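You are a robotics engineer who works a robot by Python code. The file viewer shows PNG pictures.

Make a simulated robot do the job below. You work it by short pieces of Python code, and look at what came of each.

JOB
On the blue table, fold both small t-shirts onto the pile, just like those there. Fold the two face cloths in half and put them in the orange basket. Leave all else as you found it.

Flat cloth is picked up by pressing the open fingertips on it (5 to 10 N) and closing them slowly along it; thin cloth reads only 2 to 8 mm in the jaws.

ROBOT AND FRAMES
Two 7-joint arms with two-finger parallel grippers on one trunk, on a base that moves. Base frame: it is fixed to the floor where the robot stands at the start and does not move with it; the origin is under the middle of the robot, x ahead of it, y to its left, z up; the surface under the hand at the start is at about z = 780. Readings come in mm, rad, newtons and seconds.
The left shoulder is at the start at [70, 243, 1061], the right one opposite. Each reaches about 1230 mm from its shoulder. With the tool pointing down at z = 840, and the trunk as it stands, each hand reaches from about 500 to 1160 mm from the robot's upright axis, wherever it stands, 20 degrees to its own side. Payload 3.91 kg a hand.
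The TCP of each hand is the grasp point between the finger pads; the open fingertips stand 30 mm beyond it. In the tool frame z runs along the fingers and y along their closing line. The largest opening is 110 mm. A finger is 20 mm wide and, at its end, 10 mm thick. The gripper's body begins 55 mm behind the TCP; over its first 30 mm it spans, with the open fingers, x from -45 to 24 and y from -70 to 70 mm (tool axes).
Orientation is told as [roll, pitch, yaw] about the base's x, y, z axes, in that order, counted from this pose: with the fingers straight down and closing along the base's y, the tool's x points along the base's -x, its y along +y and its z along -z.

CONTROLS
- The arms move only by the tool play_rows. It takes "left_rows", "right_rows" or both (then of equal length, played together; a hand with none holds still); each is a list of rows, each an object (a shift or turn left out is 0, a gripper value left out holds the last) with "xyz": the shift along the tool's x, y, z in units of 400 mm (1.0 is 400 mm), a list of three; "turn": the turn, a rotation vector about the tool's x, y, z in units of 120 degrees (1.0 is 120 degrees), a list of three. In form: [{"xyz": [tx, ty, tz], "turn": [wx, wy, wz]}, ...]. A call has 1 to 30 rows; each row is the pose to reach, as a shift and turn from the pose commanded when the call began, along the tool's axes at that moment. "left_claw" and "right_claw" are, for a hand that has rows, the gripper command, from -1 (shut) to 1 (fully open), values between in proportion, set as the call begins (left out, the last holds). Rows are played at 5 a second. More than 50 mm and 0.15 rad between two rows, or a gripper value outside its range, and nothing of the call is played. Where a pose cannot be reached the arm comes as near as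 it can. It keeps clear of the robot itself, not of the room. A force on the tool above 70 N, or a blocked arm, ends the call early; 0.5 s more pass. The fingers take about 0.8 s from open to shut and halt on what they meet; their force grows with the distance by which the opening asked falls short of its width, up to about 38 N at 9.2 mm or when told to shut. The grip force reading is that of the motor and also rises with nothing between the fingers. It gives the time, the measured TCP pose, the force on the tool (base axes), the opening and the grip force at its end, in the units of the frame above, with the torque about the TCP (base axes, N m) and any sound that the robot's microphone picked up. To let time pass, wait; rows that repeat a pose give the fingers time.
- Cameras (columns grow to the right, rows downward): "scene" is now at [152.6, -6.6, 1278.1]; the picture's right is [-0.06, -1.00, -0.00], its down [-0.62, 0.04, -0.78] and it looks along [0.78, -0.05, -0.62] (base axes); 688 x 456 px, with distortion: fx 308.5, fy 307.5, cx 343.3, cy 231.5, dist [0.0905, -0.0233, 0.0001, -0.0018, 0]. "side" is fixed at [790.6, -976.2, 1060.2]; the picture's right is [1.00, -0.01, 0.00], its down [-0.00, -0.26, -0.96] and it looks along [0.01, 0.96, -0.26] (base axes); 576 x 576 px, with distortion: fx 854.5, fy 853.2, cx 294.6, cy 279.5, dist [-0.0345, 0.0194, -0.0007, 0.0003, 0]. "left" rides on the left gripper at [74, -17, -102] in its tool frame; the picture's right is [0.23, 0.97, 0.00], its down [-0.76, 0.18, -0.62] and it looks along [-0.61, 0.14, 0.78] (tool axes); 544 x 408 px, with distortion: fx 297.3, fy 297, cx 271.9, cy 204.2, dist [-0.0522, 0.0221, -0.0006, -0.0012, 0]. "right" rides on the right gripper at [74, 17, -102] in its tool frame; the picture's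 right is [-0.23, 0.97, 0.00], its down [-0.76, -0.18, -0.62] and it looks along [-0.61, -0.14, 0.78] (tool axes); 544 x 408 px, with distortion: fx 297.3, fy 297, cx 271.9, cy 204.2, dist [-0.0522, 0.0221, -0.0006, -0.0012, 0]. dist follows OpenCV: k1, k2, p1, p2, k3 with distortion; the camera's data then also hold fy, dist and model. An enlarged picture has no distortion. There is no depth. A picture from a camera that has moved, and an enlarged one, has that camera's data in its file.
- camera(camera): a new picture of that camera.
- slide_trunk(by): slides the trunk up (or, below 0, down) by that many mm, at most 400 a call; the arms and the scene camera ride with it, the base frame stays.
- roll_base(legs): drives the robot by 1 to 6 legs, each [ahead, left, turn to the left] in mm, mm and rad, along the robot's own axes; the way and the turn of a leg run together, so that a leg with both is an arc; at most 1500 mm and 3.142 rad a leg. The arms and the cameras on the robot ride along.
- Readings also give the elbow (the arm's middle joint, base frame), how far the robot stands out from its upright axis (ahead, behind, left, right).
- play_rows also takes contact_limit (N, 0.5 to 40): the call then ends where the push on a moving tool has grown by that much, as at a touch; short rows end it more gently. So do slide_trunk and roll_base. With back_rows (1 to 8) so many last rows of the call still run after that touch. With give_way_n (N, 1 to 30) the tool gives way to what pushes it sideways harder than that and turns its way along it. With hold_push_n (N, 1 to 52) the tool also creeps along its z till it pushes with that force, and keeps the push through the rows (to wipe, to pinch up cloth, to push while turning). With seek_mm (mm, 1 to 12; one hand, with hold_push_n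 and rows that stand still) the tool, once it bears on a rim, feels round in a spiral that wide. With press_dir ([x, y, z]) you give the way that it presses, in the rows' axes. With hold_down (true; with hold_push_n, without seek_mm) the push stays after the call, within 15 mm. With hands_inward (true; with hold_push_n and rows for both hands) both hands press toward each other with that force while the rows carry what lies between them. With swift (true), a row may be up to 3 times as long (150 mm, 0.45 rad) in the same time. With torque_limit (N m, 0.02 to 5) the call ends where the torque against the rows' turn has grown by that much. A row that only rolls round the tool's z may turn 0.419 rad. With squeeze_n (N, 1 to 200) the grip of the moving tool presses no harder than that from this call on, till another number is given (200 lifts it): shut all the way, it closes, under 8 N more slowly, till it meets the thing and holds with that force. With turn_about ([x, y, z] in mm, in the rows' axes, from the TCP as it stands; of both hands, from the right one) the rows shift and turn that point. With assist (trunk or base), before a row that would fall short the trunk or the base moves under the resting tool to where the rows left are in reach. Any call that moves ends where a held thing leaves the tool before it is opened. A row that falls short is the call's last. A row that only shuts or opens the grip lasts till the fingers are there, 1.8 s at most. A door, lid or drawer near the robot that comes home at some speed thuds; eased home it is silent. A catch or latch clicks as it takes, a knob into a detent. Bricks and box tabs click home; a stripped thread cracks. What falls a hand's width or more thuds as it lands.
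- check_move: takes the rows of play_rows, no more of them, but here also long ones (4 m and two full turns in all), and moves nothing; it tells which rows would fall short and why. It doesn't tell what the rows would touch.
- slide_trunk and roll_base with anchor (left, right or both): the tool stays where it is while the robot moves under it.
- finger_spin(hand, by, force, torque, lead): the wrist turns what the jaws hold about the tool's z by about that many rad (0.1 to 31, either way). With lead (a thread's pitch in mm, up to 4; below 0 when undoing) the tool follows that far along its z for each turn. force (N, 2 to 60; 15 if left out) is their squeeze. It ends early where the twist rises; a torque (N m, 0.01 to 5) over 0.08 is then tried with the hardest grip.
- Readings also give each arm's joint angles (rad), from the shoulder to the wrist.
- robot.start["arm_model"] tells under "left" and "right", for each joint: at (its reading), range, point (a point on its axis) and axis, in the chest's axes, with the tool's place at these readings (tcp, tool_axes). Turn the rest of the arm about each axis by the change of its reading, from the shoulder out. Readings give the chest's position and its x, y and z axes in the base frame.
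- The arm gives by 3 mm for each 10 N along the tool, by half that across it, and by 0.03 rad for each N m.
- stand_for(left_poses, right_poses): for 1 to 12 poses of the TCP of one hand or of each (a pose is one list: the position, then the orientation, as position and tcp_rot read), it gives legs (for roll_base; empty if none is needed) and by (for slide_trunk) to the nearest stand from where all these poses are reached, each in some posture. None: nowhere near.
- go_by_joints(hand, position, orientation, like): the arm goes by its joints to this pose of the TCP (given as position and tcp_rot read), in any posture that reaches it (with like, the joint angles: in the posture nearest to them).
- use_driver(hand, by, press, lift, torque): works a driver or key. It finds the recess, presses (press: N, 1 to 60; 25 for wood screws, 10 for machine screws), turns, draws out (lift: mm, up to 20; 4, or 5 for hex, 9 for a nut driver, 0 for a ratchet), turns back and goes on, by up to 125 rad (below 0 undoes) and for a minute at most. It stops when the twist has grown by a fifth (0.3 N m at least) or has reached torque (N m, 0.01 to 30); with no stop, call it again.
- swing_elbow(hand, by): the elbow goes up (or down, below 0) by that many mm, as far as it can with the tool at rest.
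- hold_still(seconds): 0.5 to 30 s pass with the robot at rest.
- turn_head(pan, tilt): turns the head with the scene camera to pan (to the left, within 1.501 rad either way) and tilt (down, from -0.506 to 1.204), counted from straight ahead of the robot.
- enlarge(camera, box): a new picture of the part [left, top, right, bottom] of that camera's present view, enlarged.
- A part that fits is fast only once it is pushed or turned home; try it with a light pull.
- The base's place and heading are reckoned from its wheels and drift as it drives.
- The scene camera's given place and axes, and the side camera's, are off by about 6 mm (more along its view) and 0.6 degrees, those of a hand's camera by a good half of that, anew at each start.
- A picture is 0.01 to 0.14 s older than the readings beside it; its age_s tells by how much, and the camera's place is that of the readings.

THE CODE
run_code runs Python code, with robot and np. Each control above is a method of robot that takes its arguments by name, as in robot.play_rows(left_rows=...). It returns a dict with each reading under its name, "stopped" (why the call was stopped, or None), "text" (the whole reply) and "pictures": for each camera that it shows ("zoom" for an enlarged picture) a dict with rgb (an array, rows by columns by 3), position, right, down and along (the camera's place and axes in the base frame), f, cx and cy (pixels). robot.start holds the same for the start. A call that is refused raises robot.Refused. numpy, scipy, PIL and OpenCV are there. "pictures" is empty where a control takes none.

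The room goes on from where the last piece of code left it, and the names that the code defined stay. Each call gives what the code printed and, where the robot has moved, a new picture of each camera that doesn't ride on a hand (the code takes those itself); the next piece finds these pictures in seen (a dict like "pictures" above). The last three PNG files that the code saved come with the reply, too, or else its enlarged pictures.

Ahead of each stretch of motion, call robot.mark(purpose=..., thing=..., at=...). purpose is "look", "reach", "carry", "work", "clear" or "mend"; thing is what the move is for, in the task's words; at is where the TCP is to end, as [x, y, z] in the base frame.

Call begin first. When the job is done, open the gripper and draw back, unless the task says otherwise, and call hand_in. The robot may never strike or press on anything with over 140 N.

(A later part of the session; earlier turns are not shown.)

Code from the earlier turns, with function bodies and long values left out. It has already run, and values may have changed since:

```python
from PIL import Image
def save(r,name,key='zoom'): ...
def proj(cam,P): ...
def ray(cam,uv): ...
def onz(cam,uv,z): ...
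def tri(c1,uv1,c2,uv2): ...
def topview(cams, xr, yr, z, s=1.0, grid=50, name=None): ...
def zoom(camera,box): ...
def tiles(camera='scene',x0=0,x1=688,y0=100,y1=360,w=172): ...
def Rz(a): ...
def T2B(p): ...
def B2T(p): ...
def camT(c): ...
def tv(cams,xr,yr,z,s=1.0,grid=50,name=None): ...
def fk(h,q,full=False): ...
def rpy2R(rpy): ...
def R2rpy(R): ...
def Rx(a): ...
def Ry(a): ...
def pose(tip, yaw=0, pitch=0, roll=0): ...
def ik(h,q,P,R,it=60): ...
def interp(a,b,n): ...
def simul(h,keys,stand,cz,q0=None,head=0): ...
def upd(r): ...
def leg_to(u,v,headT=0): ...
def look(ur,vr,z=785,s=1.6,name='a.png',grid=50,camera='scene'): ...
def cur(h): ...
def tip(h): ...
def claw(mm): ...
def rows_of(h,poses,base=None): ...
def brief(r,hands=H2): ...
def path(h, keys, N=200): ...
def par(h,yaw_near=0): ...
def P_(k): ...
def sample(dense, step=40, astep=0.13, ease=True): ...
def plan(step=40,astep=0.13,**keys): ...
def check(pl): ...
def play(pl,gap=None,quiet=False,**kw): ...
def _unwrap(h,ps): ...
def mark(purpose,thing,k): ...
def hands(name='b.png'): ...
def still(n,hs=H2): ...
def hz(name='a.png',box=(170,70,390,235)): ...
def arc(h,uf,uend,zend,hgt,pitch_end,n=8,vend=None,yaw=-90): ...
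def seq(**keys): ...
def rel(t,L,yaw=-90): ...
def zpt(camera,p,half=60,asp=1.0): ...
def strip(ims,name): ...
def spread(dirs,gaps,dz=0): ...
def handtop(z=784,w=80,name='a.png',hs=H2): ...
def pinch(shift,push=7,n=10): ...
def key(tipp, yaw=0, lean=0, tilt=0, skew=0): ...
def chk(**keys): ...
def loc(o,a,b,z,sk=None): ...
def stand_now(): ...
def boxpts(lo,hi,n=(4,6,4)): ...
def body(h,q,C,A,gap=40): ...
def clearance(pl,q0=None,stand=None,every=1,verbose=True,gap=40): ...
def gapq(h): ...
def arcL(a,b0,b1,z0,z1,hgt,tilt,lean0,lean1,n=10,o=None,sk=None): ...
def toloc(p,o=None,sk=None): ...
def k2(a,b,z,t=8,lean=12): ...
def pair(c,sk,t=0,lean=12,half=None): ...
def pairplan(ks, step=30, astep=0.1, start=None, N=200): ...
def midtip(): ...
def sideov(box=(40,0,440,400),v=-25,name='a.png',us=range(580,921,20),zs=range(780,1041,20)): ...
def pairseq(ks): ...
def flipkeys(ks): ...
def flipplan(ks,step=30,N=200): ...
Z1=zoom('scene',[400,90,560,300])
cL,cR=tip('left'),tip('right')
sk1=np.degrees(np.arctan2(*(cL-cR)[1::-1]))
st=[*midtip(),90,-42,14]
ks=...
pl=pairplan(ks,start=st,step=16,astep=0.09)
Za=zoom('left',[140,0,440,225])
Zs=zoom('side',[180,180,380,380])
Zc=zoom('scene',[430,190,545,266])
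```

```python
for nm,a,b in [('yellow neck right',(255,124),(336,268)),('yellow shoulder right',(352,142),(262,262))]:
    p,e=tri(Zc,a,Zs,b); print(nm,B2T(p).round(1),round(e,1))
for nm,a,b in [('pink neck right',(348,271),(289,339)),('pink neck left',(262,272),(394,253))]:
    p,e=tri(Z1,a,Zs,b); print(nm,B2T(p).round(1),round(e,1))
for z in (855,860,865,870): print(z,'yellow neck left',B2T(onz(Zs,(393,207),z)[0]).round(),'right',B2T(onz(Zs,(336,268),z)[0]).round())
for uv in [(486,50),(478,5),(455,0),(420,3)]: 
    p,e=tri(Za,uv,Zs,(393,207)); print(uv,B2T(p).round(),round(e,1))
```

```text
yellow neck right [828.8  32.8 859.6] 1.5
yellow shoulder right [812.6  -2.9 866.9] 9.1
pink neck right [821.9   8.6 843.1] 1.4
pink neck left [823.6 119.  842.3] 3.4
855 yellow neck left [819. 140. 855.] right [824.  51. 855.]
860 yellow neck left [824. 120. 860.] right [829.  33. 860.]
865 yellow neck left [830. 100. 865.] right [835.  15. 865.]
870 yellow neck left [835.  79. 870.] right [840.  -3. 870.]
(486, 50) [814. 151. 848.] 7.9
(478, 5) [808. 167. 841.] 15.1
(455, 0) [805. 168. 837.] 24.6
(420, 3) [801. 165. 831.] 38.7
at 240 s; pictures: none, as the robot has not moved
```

```python
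st=[*midtip(),90,-48,14]
ks=[[668,66,930,90,-48,14],[720,66,985,90,-47,14],[775,64,1028,90,-45,14],[808,55,1050,90,-43,14],[815,47,1048,90,-43,14]]
pl=pairplan(ks,start=st,step=22,astep=0.09); check(pl)
mark('mend','yellow t-shirt, square on the pile',pair([632,66,872],85.5,-48)[0])
r=play(pl)
robot.camera(camera='side')
Zs=zoom('side',[180,130,380,330]); Zc=zoom('scene',[400,150,560,256])
Image.fromarray(Zs['rgb']).save('b.png'); Image.fromarray(Zc['rgb']).save('c.png'); sideov(v=-20)
```

```text
14 rows; check: every row is in reach
t 243.6 stopped: None
  left tip [ 814.   102.5 1048.8] z [ 0.67 -0.24 -0.7 ] F [-0.4 -0.  -0.4] gap 6.8 gripF 28.2 q [ 1.93  0.06 -1.94  1.71  1.03 -1.03  0.26]
  right tip [ 815.1   -5.9 1048.5] z [ 0.66  0.25 -0.71] F [-0.6  0.   0.1] gap 6.8 gripF 30.7 q [ 1.56  1.3  -1.54  2.05 -1.94  0.88 -0.78]
  > left joints allow a turn about the tool's z of: [3.142, -3.84]
  > right joints allow a turn about the tool's z of: [3.84, -2.269]
at 245 s; pictures: scene, side, b.png, c.png, a.png
```

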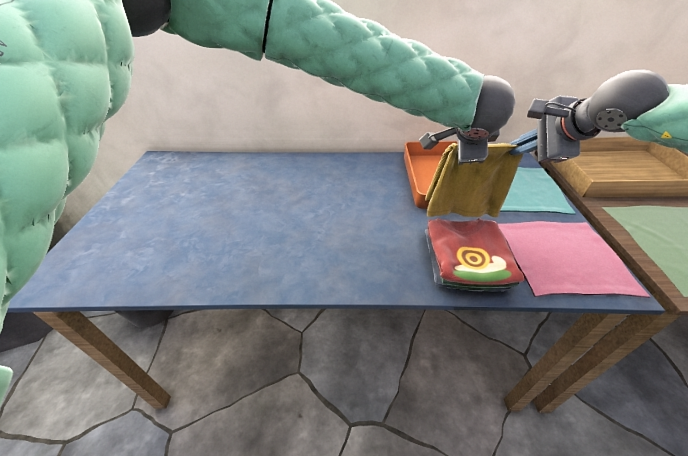

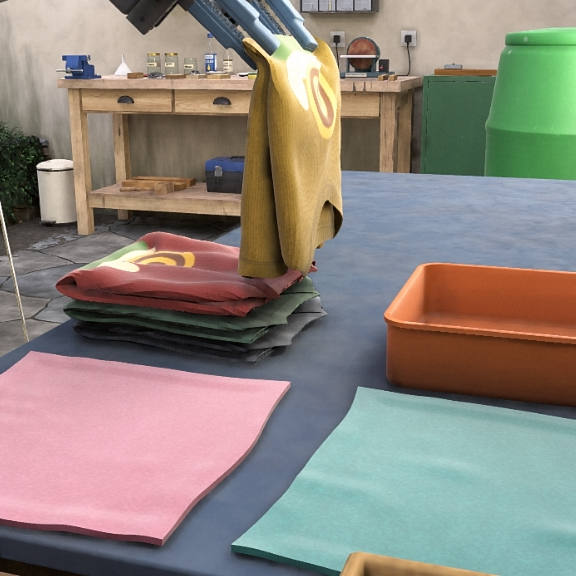

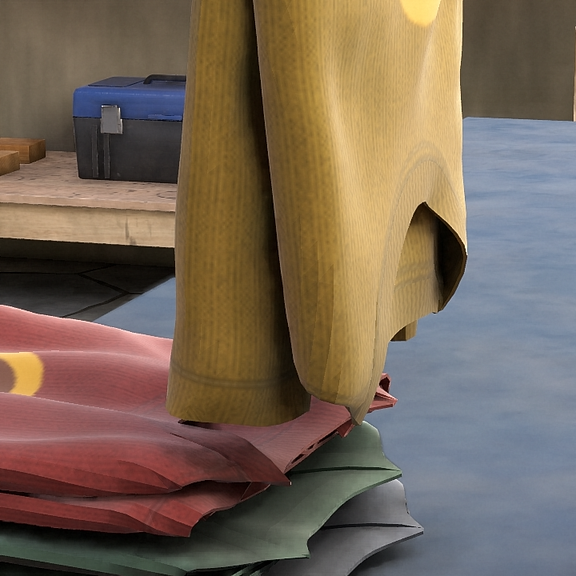

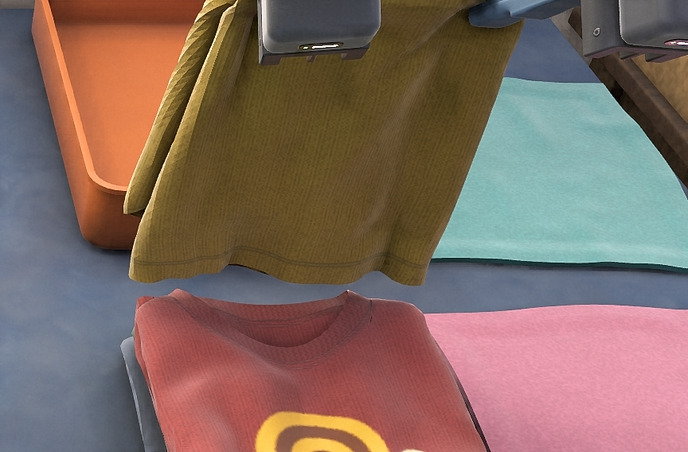

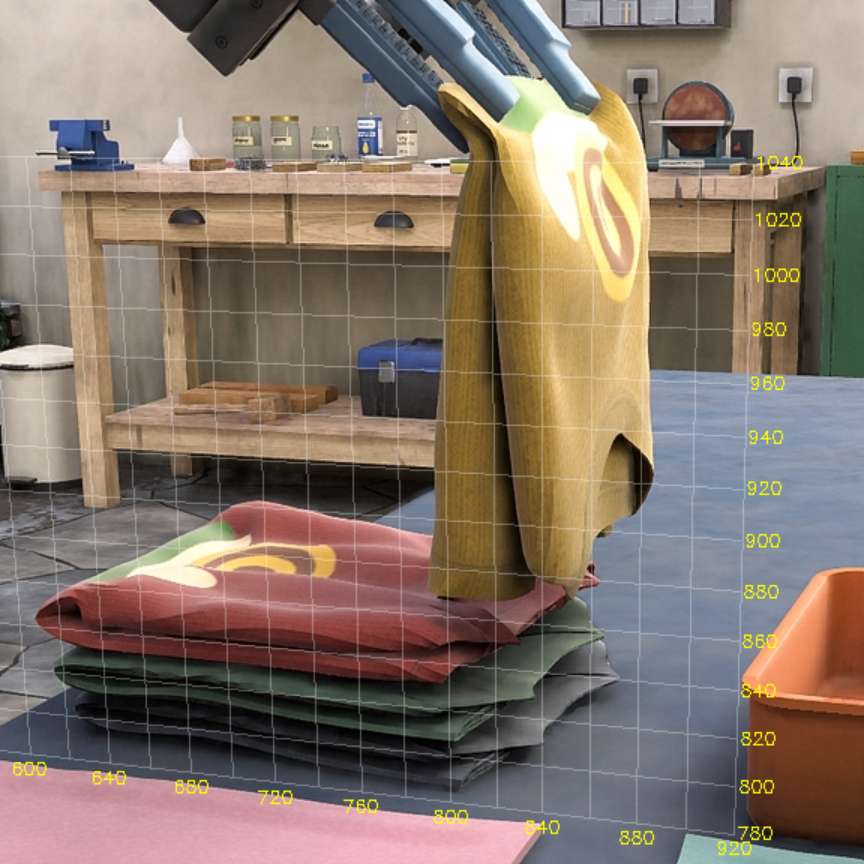

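```python
for nm,a,b in [('hem right corner',(422,287),(178,420))]:
    p,e=tri(Zc,a,Zs,b); print(nm,B2T(p).round(1),round(e,1))
for z in (865,870,875,880):
    print(z,'hem L,R',B2T(onz(Zc,(130,279),z)[0]).round(),B2T(onz(Zc,(425,285),z)[0]).round())
print('pink shoulders',B2T(onz(Zc,(136,310),843)[0]).round(),B2T(onz(Zc,(425,315),843)[0]).round())
for u in (820,830,840):
    d=B2T(ray(Zc,(123,212))[0]); c0=B2T(Zc['position']); print('left shoulder of yellow at u',u,(c0+d*(u-c0[0])/d[0]).round())
```

```text
hem right corner [794.  -20.5 867.5] 3.3
865 hem L,R [801. 159. 865.] [797. -25. 865.]
870 hem L,R [796. 161. 870.] [791. -21. 870.]
875 hem L,R [790. 163. 875.] [785. -18. 875.]
880 hem L,R [784. 165. 880.] [779. -14. 880.]
pink shoulders [797. 152. 843.] [793. -31. 843.]
left shoulder of yellow at u 820 [820. 167. 904.]
left shoulder of yellow at u 830 [830. 164. 896.]
left shoulder of yellow at u 840 [840. 161. 889.]
at 245 s; pictures: none, as the robot has not moved
```

```python
st=[*midtip(),90,-43,14]
ks=[[815,40,1031,90,-44,14],[793,42,1020,89.3,-46,14],[752,47,998,88,-48,14],[704,53,960,86.7,-48,14],[661,58,914,85.6,-48,14],[631,61,872,85,-48,14]]
pl=pairplan(ks,start=st,step=16,astep=0.09)
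out,q=clearance(pl,gap=8); check(pl)
r=play(pl)
robot.camera(camera='side')
sideov((0,100,360,380),v=-20,zs=range(780,941,20))
hands('b.png')
zc=look((540,900),(-100,260),868,2.4,name='c.png',grid=20)
```

```text
closest (0, 30, 'body', 'camera') end (18, 30, 'body', 'camera') max ik err 0 lowest body z 870 {'left': array([ 1.53,  0.09, -1.91,  2.01,  0.49, -1.36,  0.42]), 'right': array([ 1.1 ,  1.5 , -1.56,  2.39, -2.76,  0.76, -0.18])}
19 rows; check: every row is in reach
t 249.1 stopped: None
  left tip [634.5 114.3 872.4] z [ 0.69 -0.3  -0.66] F [-0.1 -0.3  0.6] gap 7.0 gripF 28.5 q [ 1.75 -0.01 -2.08  2.02  0.58 -1.24  0.65]
  right tip [626.    6.3 872. ] z [ 0.74  0.17 -0.65] F [ 0.  -0.1  0.4] gap 6.8 gripF 30.8 q [ 1.22  1.51 -1.67  2.41 -2.76  0.77 -0.17]
  > left joints allow a turn about the tool's z of: [1.396, -3.84]
  > right joints allow a turn about the tool's z of: [3.142, -2.793]
at 250 s; pictures: scene, side, a.png, b.png, c.png
```

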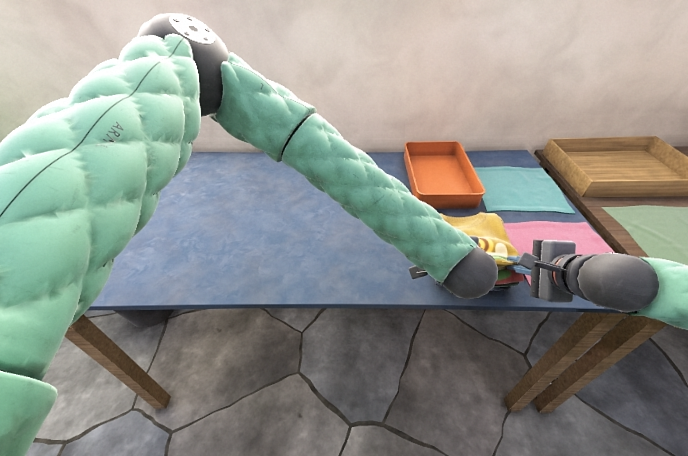

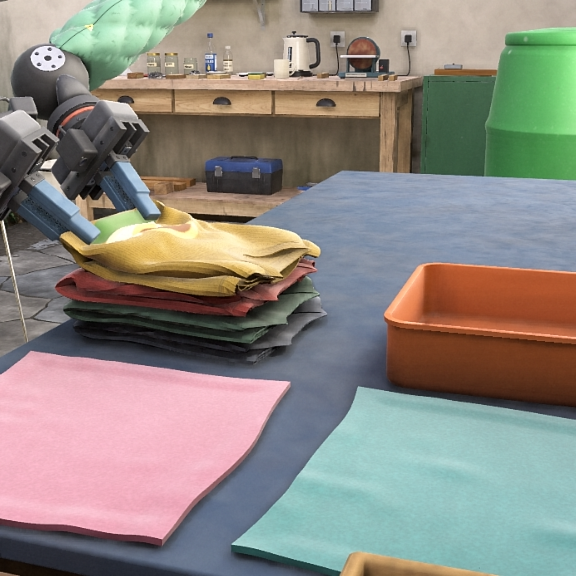

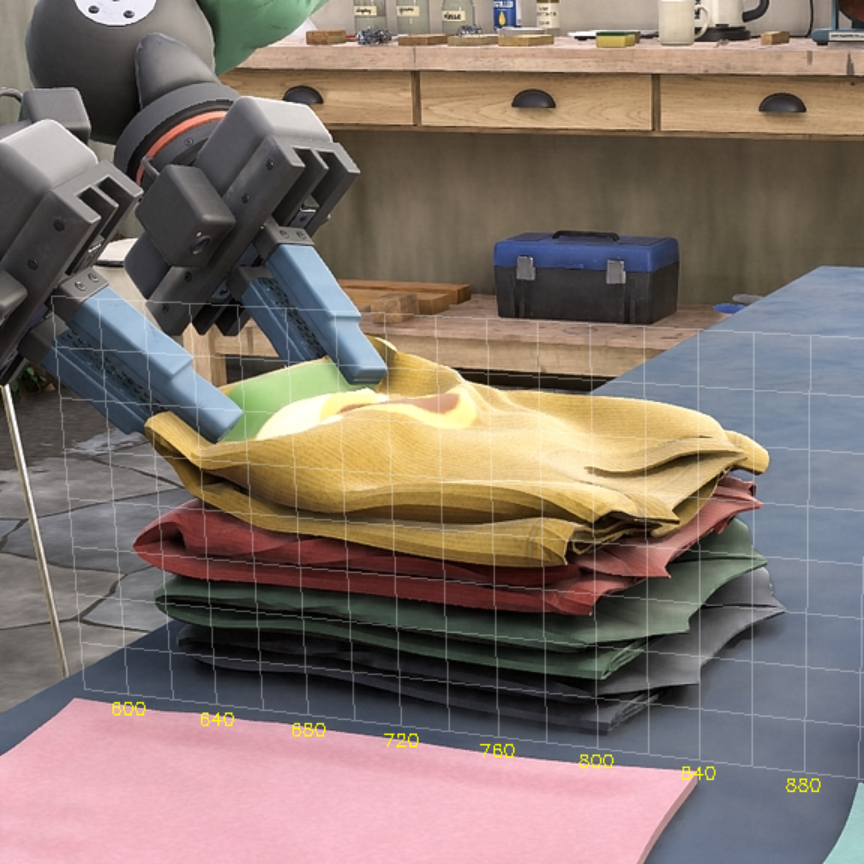

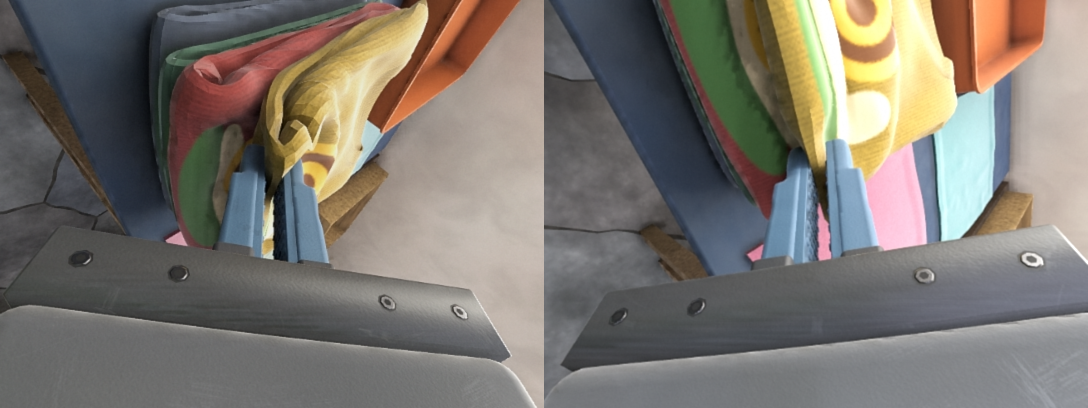

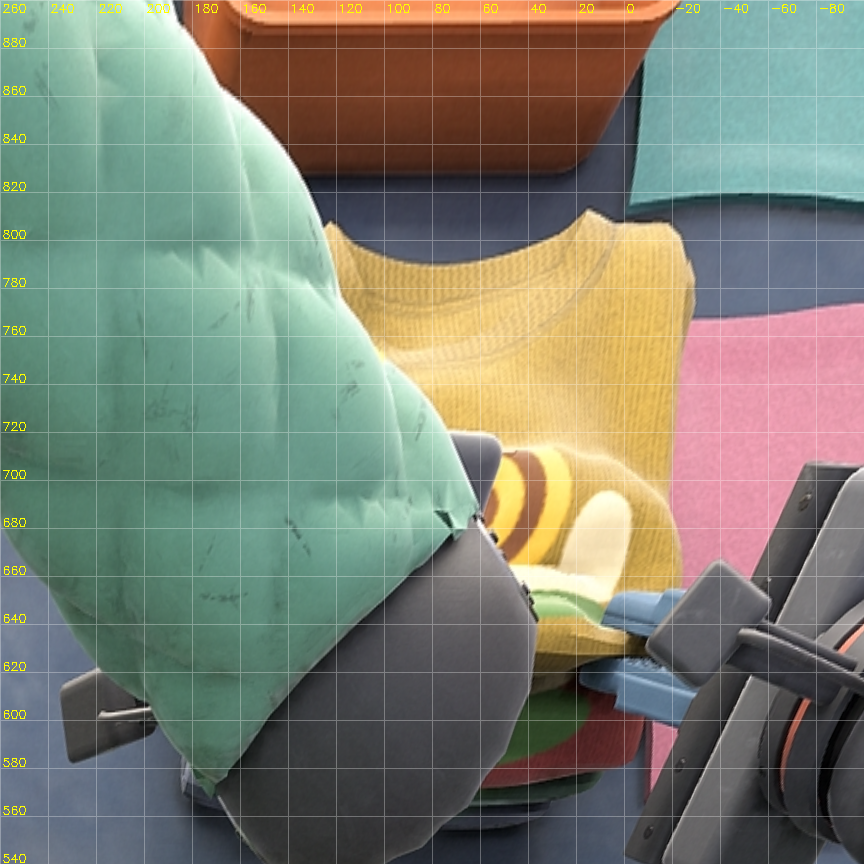

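```python
r=play(pairseq([[630,63,867,85,-47,14]]),quiet=True)
mark('clear','yellow t-shirt',pair([590,63,945],88,-22)[0])
ks=[[629,63,869,85,-46,14],[628,63,872,85,-45,14],[622,63,874,85,-43,14],[610,63,878,85,-40,14],[596,63,888,85,-36,14],[587,63,910,86,-30,14],[590,63,945,88,-22,14]]
p2=pairseq(ks); check(p2)
r=play(p2,gap=32)
sideov((0,100,360,380),v=-20,zs=range(780,941,20))
hands('b.png')
```

```text
7 rows; check: every row is in reach
t 253.3 stopped: None
  left tip [591.2 118.5 944.8] z [ 0.35 -0.25 -0.9 ] F [-0.2  0.   0.6] gap 31.7 gripF 0.0 q [ 1.83  0.08 -1.89  2.02  1.19 -1.09  0.43]
  right tip [588.4   9.2 944.6] z [ 0.37  0.23 -0.9 ] F [-0.4 -0.2  0.4] gap 31.7 gripF 0.1 q [ 1.38  1.52 -1.51  2.4  -1.85  1.07 -0.64]
  > left joints allow a turn about the tool's z of: [3.665, -3.316]
  > right joints allow a turn about the tool's z of: [3.665, -2.269]
at 253 s; pictures: scene, side, a.png, b.png
```

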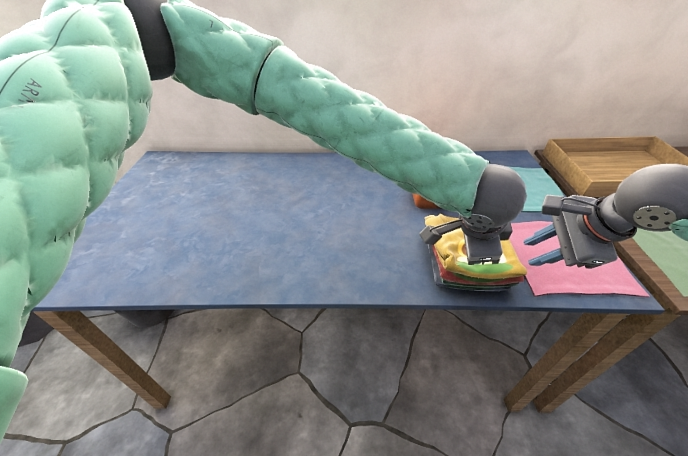

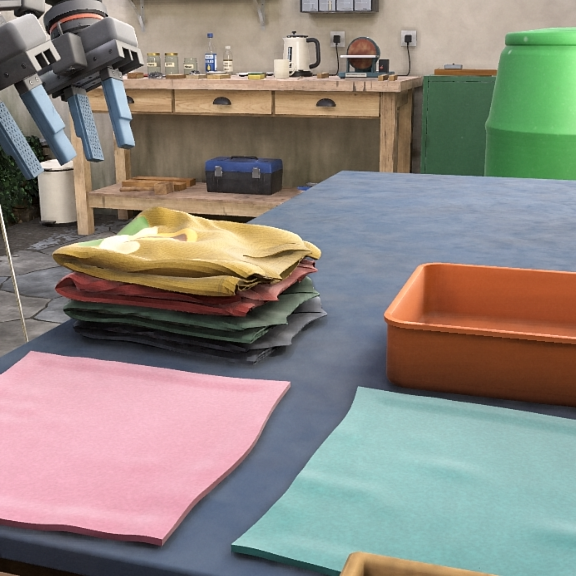

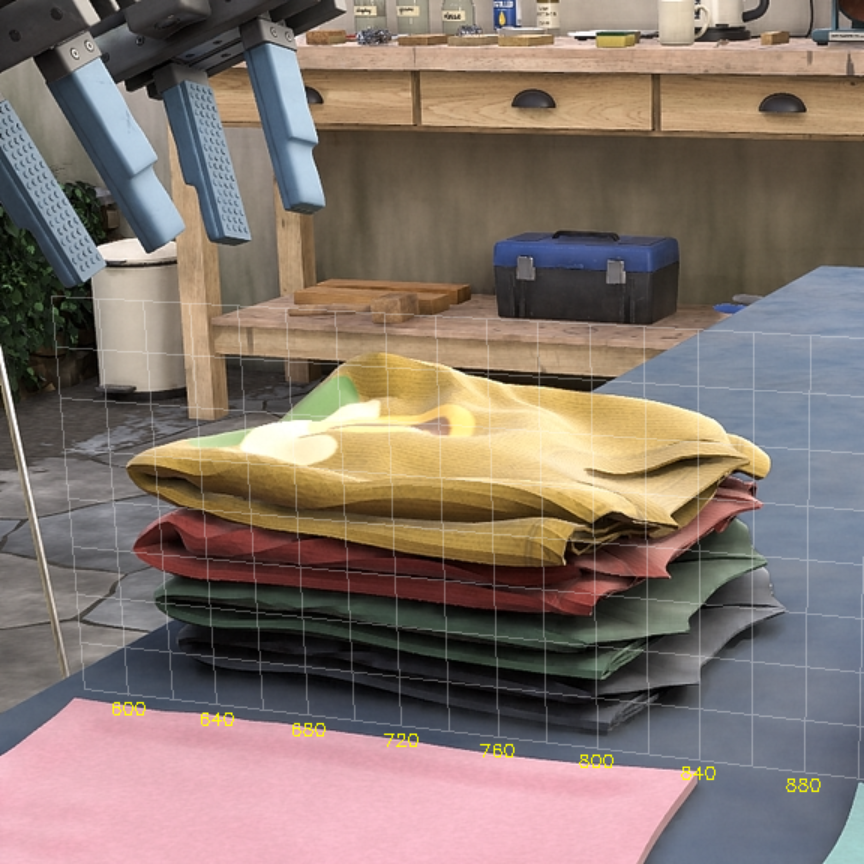

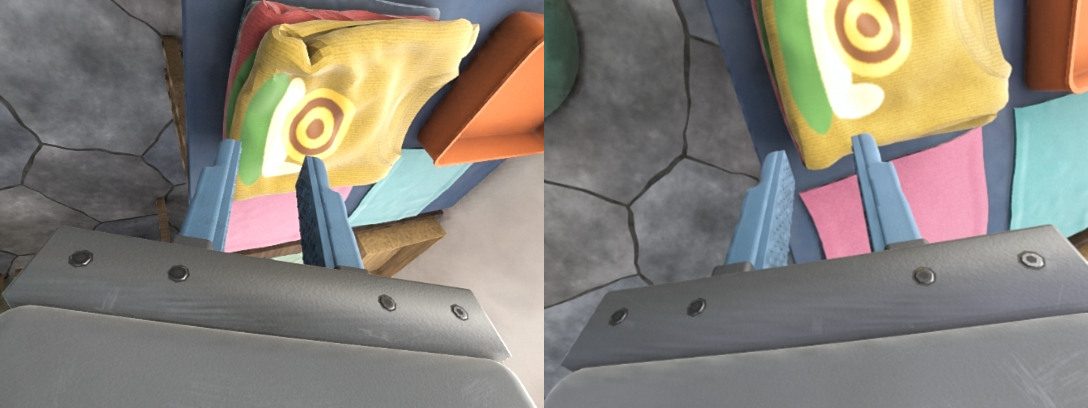

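```python
def fc(c,half=90,t=0,lean=3,sk=0):
    return key(loc(c,half,0,c[2],sk),-180,lean,t,sk),key(loc(c,-half,0,c[2],sk),-180,-lean,t,sk)
for su,sv in ((140,60),(170,60),(140,-40),(170,160)):
    C=np.array([su+10,sv,1201]); A=np.eye(3); ks=[fc([727,-170,850]),fc([727,-170,785]),fc([800,-170,990]),fc([1077,-10,980]),fc([1077,-10,895]),fc([1077,98,800],t=-20),fc([1077,98,900],t=-10),fc([1032,-170,880]),fc([1032,-170,785])]
    d={'left':path('left',[k[0] for k in ks]),'right':path('right',[k[1] for k in ks])}
    q0={'left':[1.48,0.14,-1.72,1.25,1.7,-1.45,-1.97],'right':[1.43,0.82,-1.7,2.04,-1.96,1.33,1.21]}
    p=sample(d,50); p={h:[v[0]]*3+v for h,v in p.items()}
    out,q=clearance(p,q0=q0,stand=(C,A),verbose=False); out=out[2:]
    print(su,sv,'closest',min(out,key=lambda o:o[1])[:4],'ik',max(o[4] for o in out))
```

```text
140 60 closest (20, -15, 'forearm', 'wrist') ik 64
170 60 closest (20, 2, 'forearm', 'wrist') ik 0
140 -40 closest (20, -27, 'forearm', 'wrist') ik 0
170 160 closest (16, 7, 'forearm', 'wrist') ik 171
at 253 s; pictures: none, as the robot has not moved
```

```python
for su,sv,tt,ln in ((170,60,-20,9),(190,80,-20,9),(190,120,-20,9),(170,60,20,4),(170,60,20,8),(190,100,20,6)):
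    C=np.array([su+10,sv,1201]); A=np.eye(3); va,vb=(-10,98) if tt<0 else (140,32)
    ks=[fc([727,-170,850]),fc([727,-170,785]),fc([800,-170,990]),fc([1077,va,980],lean=ln),fc([1077,va,895],lean=ln),fc([1077,vb,800],t=tt,lean=ln),fc([1077,vb,900],t=tt/2,lean=ln),fc([1032,-170,880]),fc([1032,-170,785])]
    d={'left':path('left',[k[0] for k in ks]),'right':path('right',[k[1] for k in ks])}
    p=sample(d,50); p={h:[v[0]]*3+v for h,v in p.items()}
    out,q=clearance(p,q0=q0,stand=(C,A),verbose=False); out=out[2:]
    print(su,sv,tt,ln,'closest',min(out,key=lambda o:o[1])[:4],'ik',max(out,key=lambda o:o[4])[::4],len(out))
```

```text
170 60 -20 9 closest (20, 10, 'forearm', 'wrist') ik (2, 0) 29
190 80 -20 9 closest (20, 26, 'forearm', 'wrist') ik (2, 6) 29
190 120 -20 9 closest (29, 19, 'forearm', 'wrist') ik (30, 43) 29
170 60 20 4 closest (18, 11, 'forearm', 'wrist') ik (2, 0) 30
170 60 20 8 closest (22, 9, 'forearm', 'wrist') ik (2, 0) 30
190 100 20 6 closest (22, 24, 'forearm', 'wrist') ik (2, 6) 30
at 253 s; pictures: none, as the robot has not moved
```

```python
mark('reach','pink face cloth',[756,-178,945,-90])
r=upd(robot.roll_base(legs=[leg_to(178,85)])); brief(r); print(B2T(list(r['robot x, y, heading'][:2])+[0]),np.degrees(r['robot x, y, heading'][2]))
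zc=look((540,1280),(-380,220),785,1.3,name='a.png')
ca,cb=hands('b.png')
o1=tv(ca,(560,900),(-340,0),785,1.6,grid=20); o2=tv(cb,(560,900),(-340,0),785,1.6,grid=20)
Image.fromarray(np.hstack([o1,o2])).save('c.png')
```

```text
t 255.8 stopped: None
  left tip [ 744.3 -189.7  944. ] z [ 0.35 -0.26 -0.9 ] F [-0.2 -0.2  0.3] gap 31.7 gripF 0.0 q [ 1.83  0.08 -1.89  2.03  1.19 -1.09  0.43]
  right tip [ 739.4 -298.6  944.1] z [ 0.38  0.22 -0.9 ] F [-0.4 -0.2  0.4] gap 31.7 gripF 0.0 q [ 1.38  1.52 -1.51  2.4  -1.85  1.07 -0.64]
[168.91233844  84.81858241   0.        ] -17.933578987594768
at 256 s; pictures: scene, side, a.png, b.png, c.png
```

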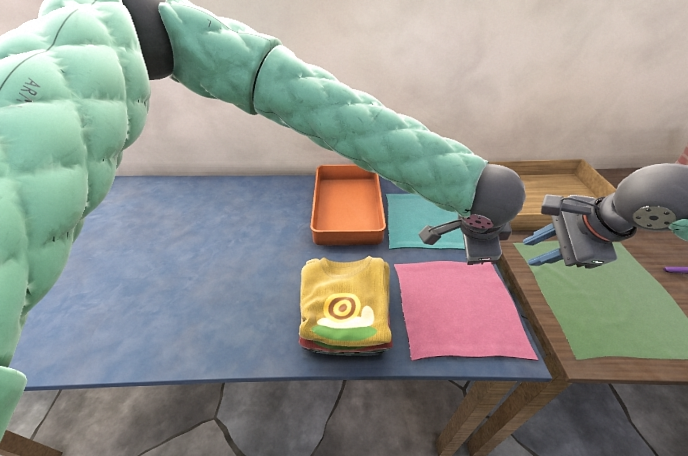

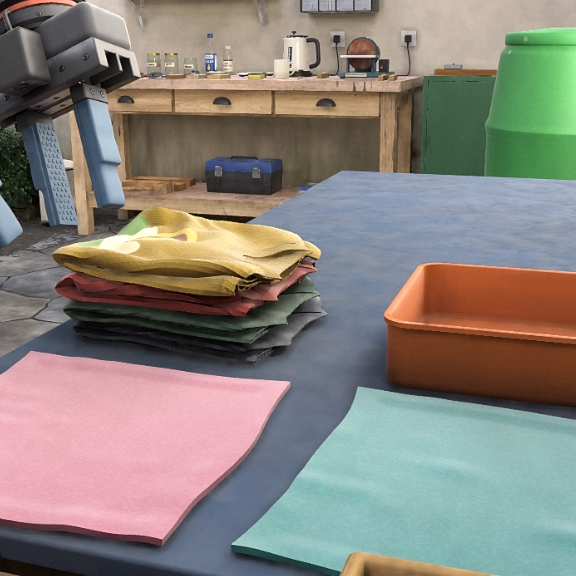

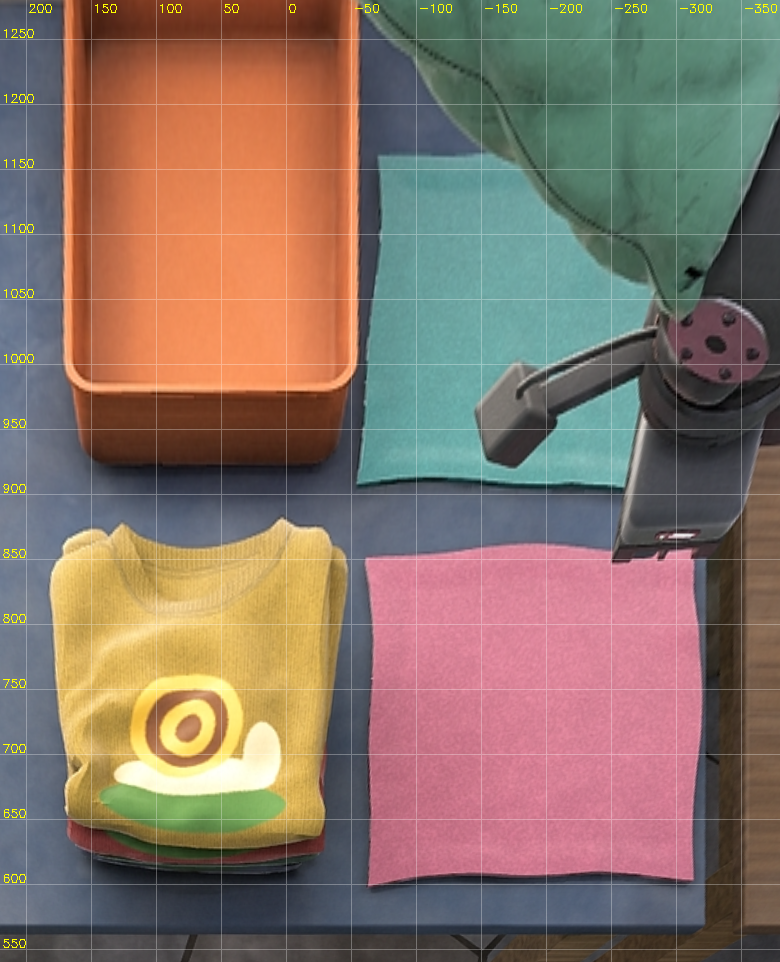

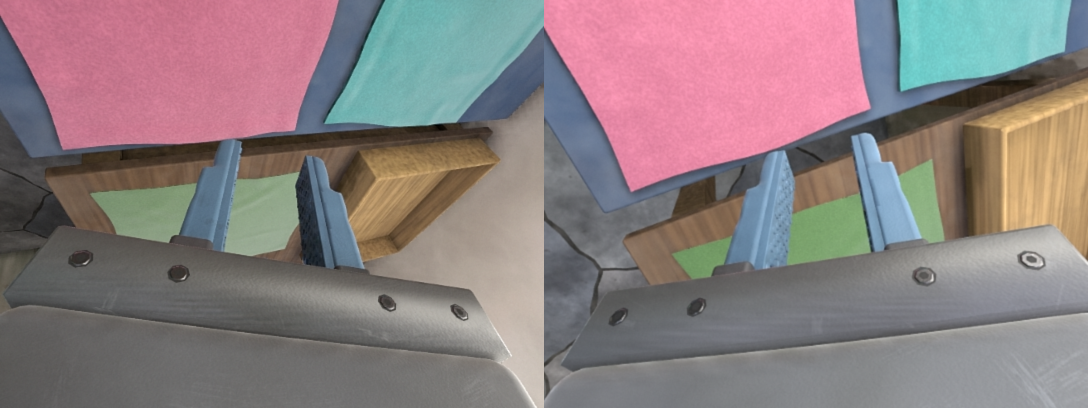

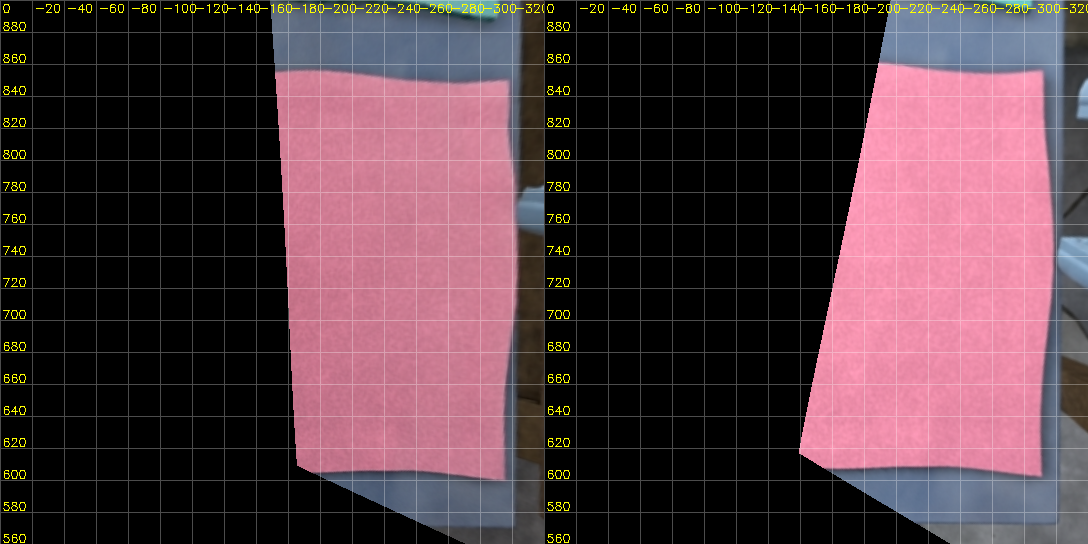

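```python
PC=(732,-190)
a,b=fc([*PC,815]); a1,b1=fc([*PC,850],lean=5)
pl=plan(left=[[800,-175,915,-130,0,-9],a1,a],right=[[672,-250,915,-130,-12,7],b1,b])
out,q=clearance(pl,gap=50); check(pl)
if min(o[1] for o in out)>12 and max(o[4] for o in out)<3:
    mark('reach','pink face cloth',fc([*PC,785])[0])
    r=play(pl,gap=50)
    ca,cb=hands('b.png')
    o1=tv(ca,(560,900),(-360,-20),785,1.6,grid=20); o2=tv(cb,(560,900),(-360,-20),785,1.6,grid=20)
    Image.fromarray(np.hstack([o1,o2])).save('c.png')
    zc=look((880,1280),(-380,220),785,1.5,name='a.png')
```

```text
closest (1, 29, 'body', 'camera') end (14, 46, 'body', 'camera') max ik err 5 lowest body z 897 {'left': array([ 1.52,  0.02, -1.83,  1.55,  1.58, -1.31, -1.61]), 'right': array([ 1.19,  1.18, -1.59,  2.45, -2.  ,  1.44,  1.29])}
15 rows; check: every row is in reach
at 256 s; pictures: scene, side
```

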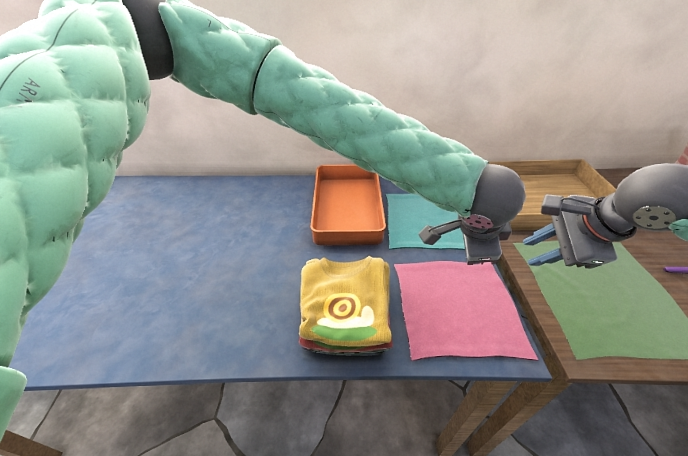

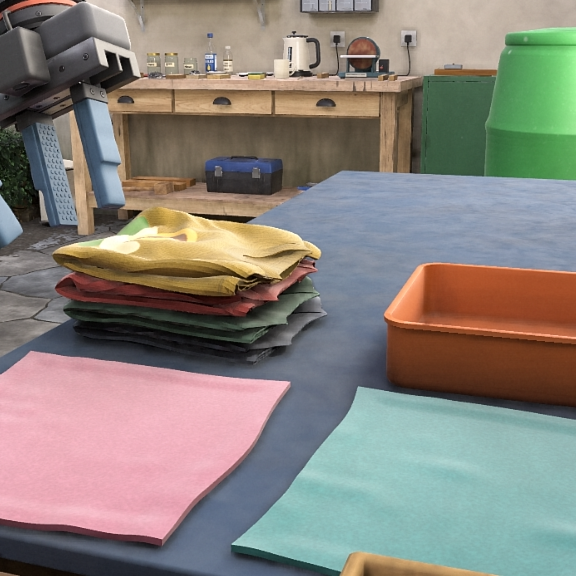

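```python
def fc(c,half=88,t=0,lean=(5,0),sk=0):
    return key(loc(c,half,0,c[2],sk),-180,lean[0],t,sk),key(loc(c,-half,0,c[2],sk),-180,-lean[1],t,sk)
a,b=fc([*PC,815]); a1,b1=fc([*PC,850],lean=(7,0))
pl=plan(left=[[812,-170,915,-130,2,-9],a1,a],right=[[684,-255,912,-130,-8,7],b1,b])
out,q=clearance(pl,gap=50); check(pl)
if min(o[1] for o in out)>12 and max(o[4] for o in out)<3:
    mark('reach','pink face cloth',fc([*PC,785])[0])
    r=play(pl,gap=50)
    ca,cb=hands('b.png')
    o1=tv(ca,(560,900),(-360,-20),785,1.6,grid=20); o2=tv(cb,(560,900),(-360,-20),785,1.6,grid=20)
    Image.fromarray(np.hstack([o1,o2])).save('c.png')
    zc=look((880,1280),(-380,220),785,1.5,name='a.png')
```

```text
closest (0, 31, 'body', 'camera') end (14, 39, 'body', 'camera') max ik err 0 lowest body z 897 {'left': array([ 1.51,  0.03, -1.81,  1.53,  1.61, -1.32, -1.64]), 'right': array([ 1.21,  1.17, -1.6 ,  2.42, -1.94,  1.45,  1.28])}
15 rows; check: every row is in reach
t 260.0 stopped: None
  left tip [ 820.2 -190.2  815.9] z [-0.09  0.   -1.  ] F [-1.  -0.3  0.2] gap 49.9 gripF 0.1 q [ 1.6   0.   -1.9   1.55  1.68 -1.24 -1.62]
  right tip [ 644.5 -188.7  814.5] z [ 0.  0. -1.] F [-0.1 -0.3  0.5] gap 49.7 gripF 0.2 q [ 1.22  1.18 -1.61  2.44 -1.94  1.44  1.28]
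  > left joints allow a turn about the tool's z of: [1.222, -4.887]
  > right joints allow a turn about the tool's z of: [1.745, -4.363]
at 260 s; pictures: scene, side, b.png, c.png, a.png
```

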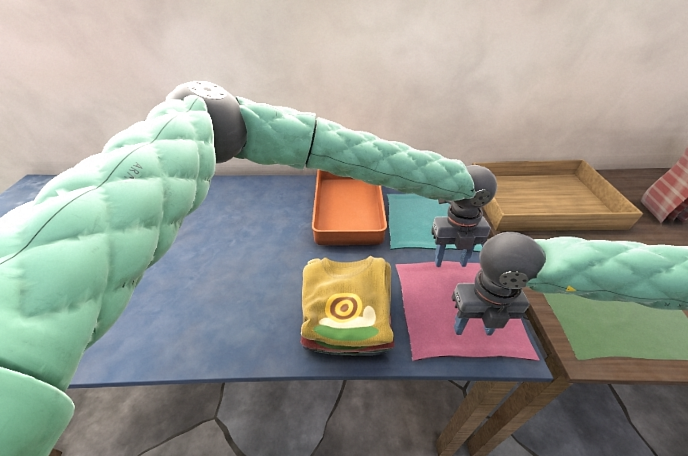

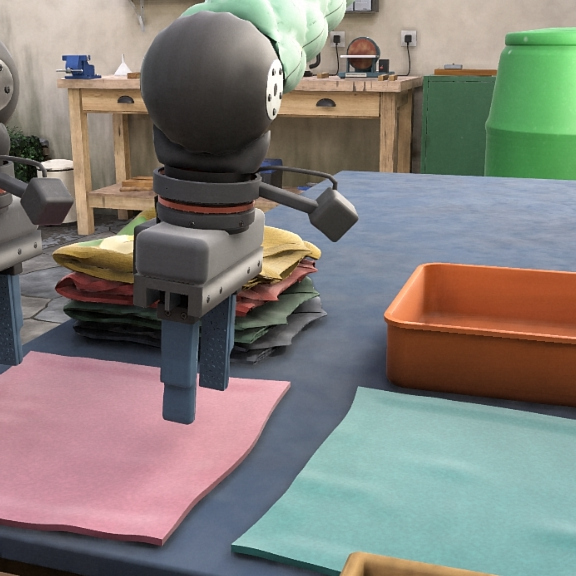

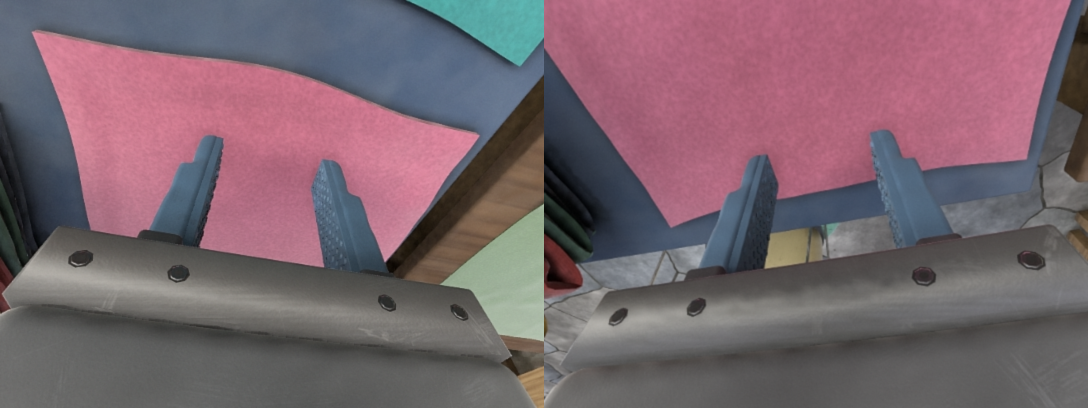

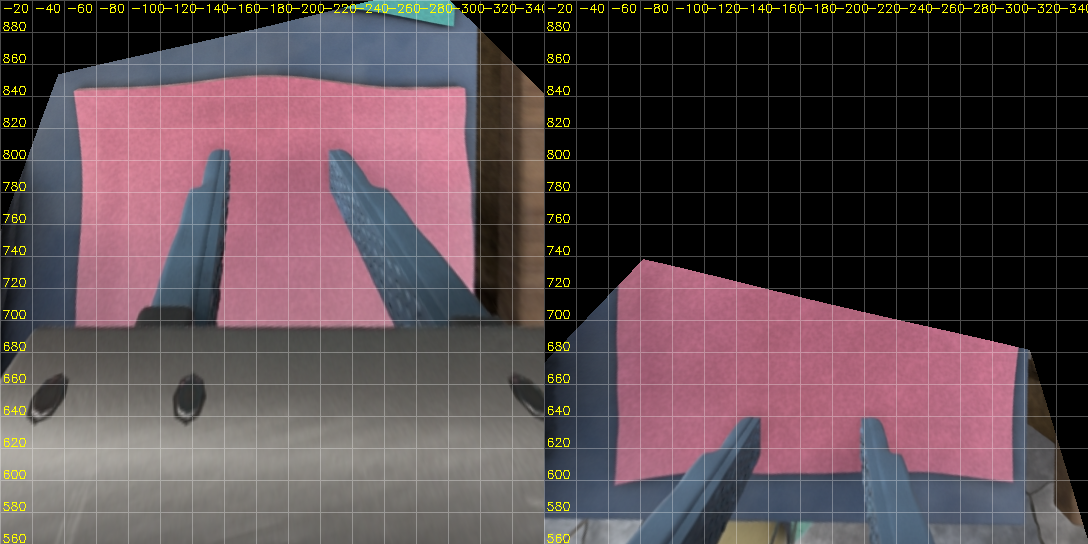

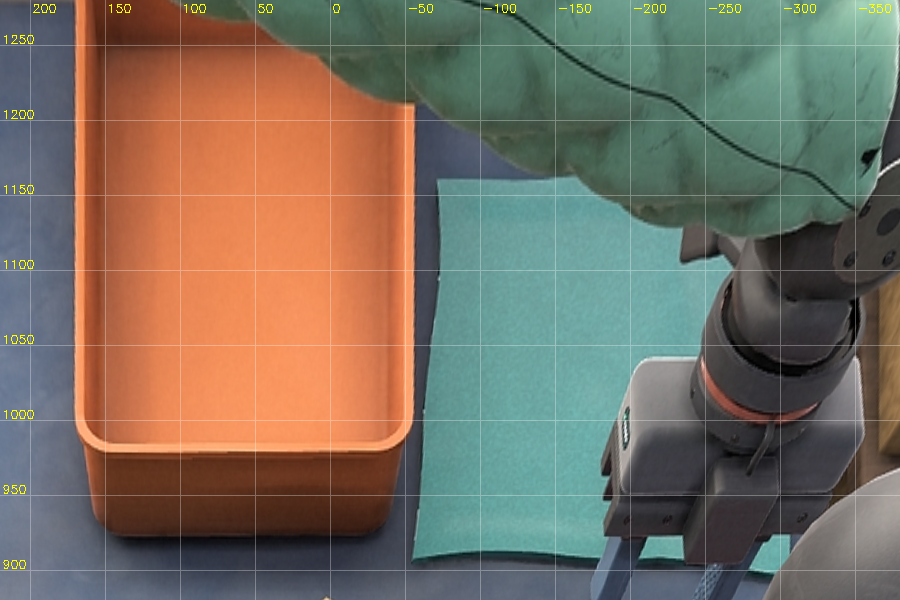

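```python
PC=(728,-190.5)
a,b=fc([*PC,789],half=87)
pl=plan(step=14,left=[a],right=[b])
mark('work','pink face cloth, pinch its middle line',a)
r=play(pl,quiet=True)
r=upd(robot.play_rows(**still(4),hold_push_n=7)); brief(r)
r=pinch({'left':[0,0],'right':[0,0]},push=7,n=6)
ca,cb=hands('b.png')
o1=tv(ca,(560,900),(-360,-20),785,1.6,grid=20); o2=tv(cb,(560,900),(-360,-20),785,1.6,grid=20)
Image.fromarray(np.hstack([o1,o2])).save('c.png')
```

```text
t 262.0 stopped: None
  left tip [ 814.7 -190.1  783.9] z [-0.08  0.   -1.  ] F [ 0.1 -0.5  6.3] gap 49.9 gripF 0.0 q [ 1.55 -0.01 -1.92  1.53  1.65 -1.22 -1.62]
  right tip [ 640.3 -190.7  784.2] z [ 0. -0. -1.] F [ 0.3 -1.   4.1] gap 49.7 gripF 0.1 q [ 1.17  1.17 -1.64  2.41 -2.02  1.41  1.28]
  > left joints allow a turn about the tool's z of: [1.222, -4.712]
  > right joints allow a turn about the tool's z of: [1.745, -4.363]
mid 267.0 [7.8, 12.5]
t 268.0 stopped: None
  left tip [ 815.  -190.7  783.9] z [-0.09 -0.01 -1.  ] F [-1.3  0.5  8.1] gap 4.7 gripF 38.2 q [ 1.55 -0.01 -1.92  1.53  1.64 -1.22 -1.62]
  right tip [ 640.9 -190.6  783.7] z [ 0. -0. -1.] F [ 0.3 -1.6  7.3] gap 9.1 gripF 26.9 q [ 1.16  1.17 -1.63  2.41 -2.02  1.41  1.28]
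  > left joints allow a turn about the tool's z of: [1.222, -4.712]
  > right joints allow a turn about the tool's z of: [1.745, -4.363]
at 268 s; pictures: scene, side, b.png, c.png
```

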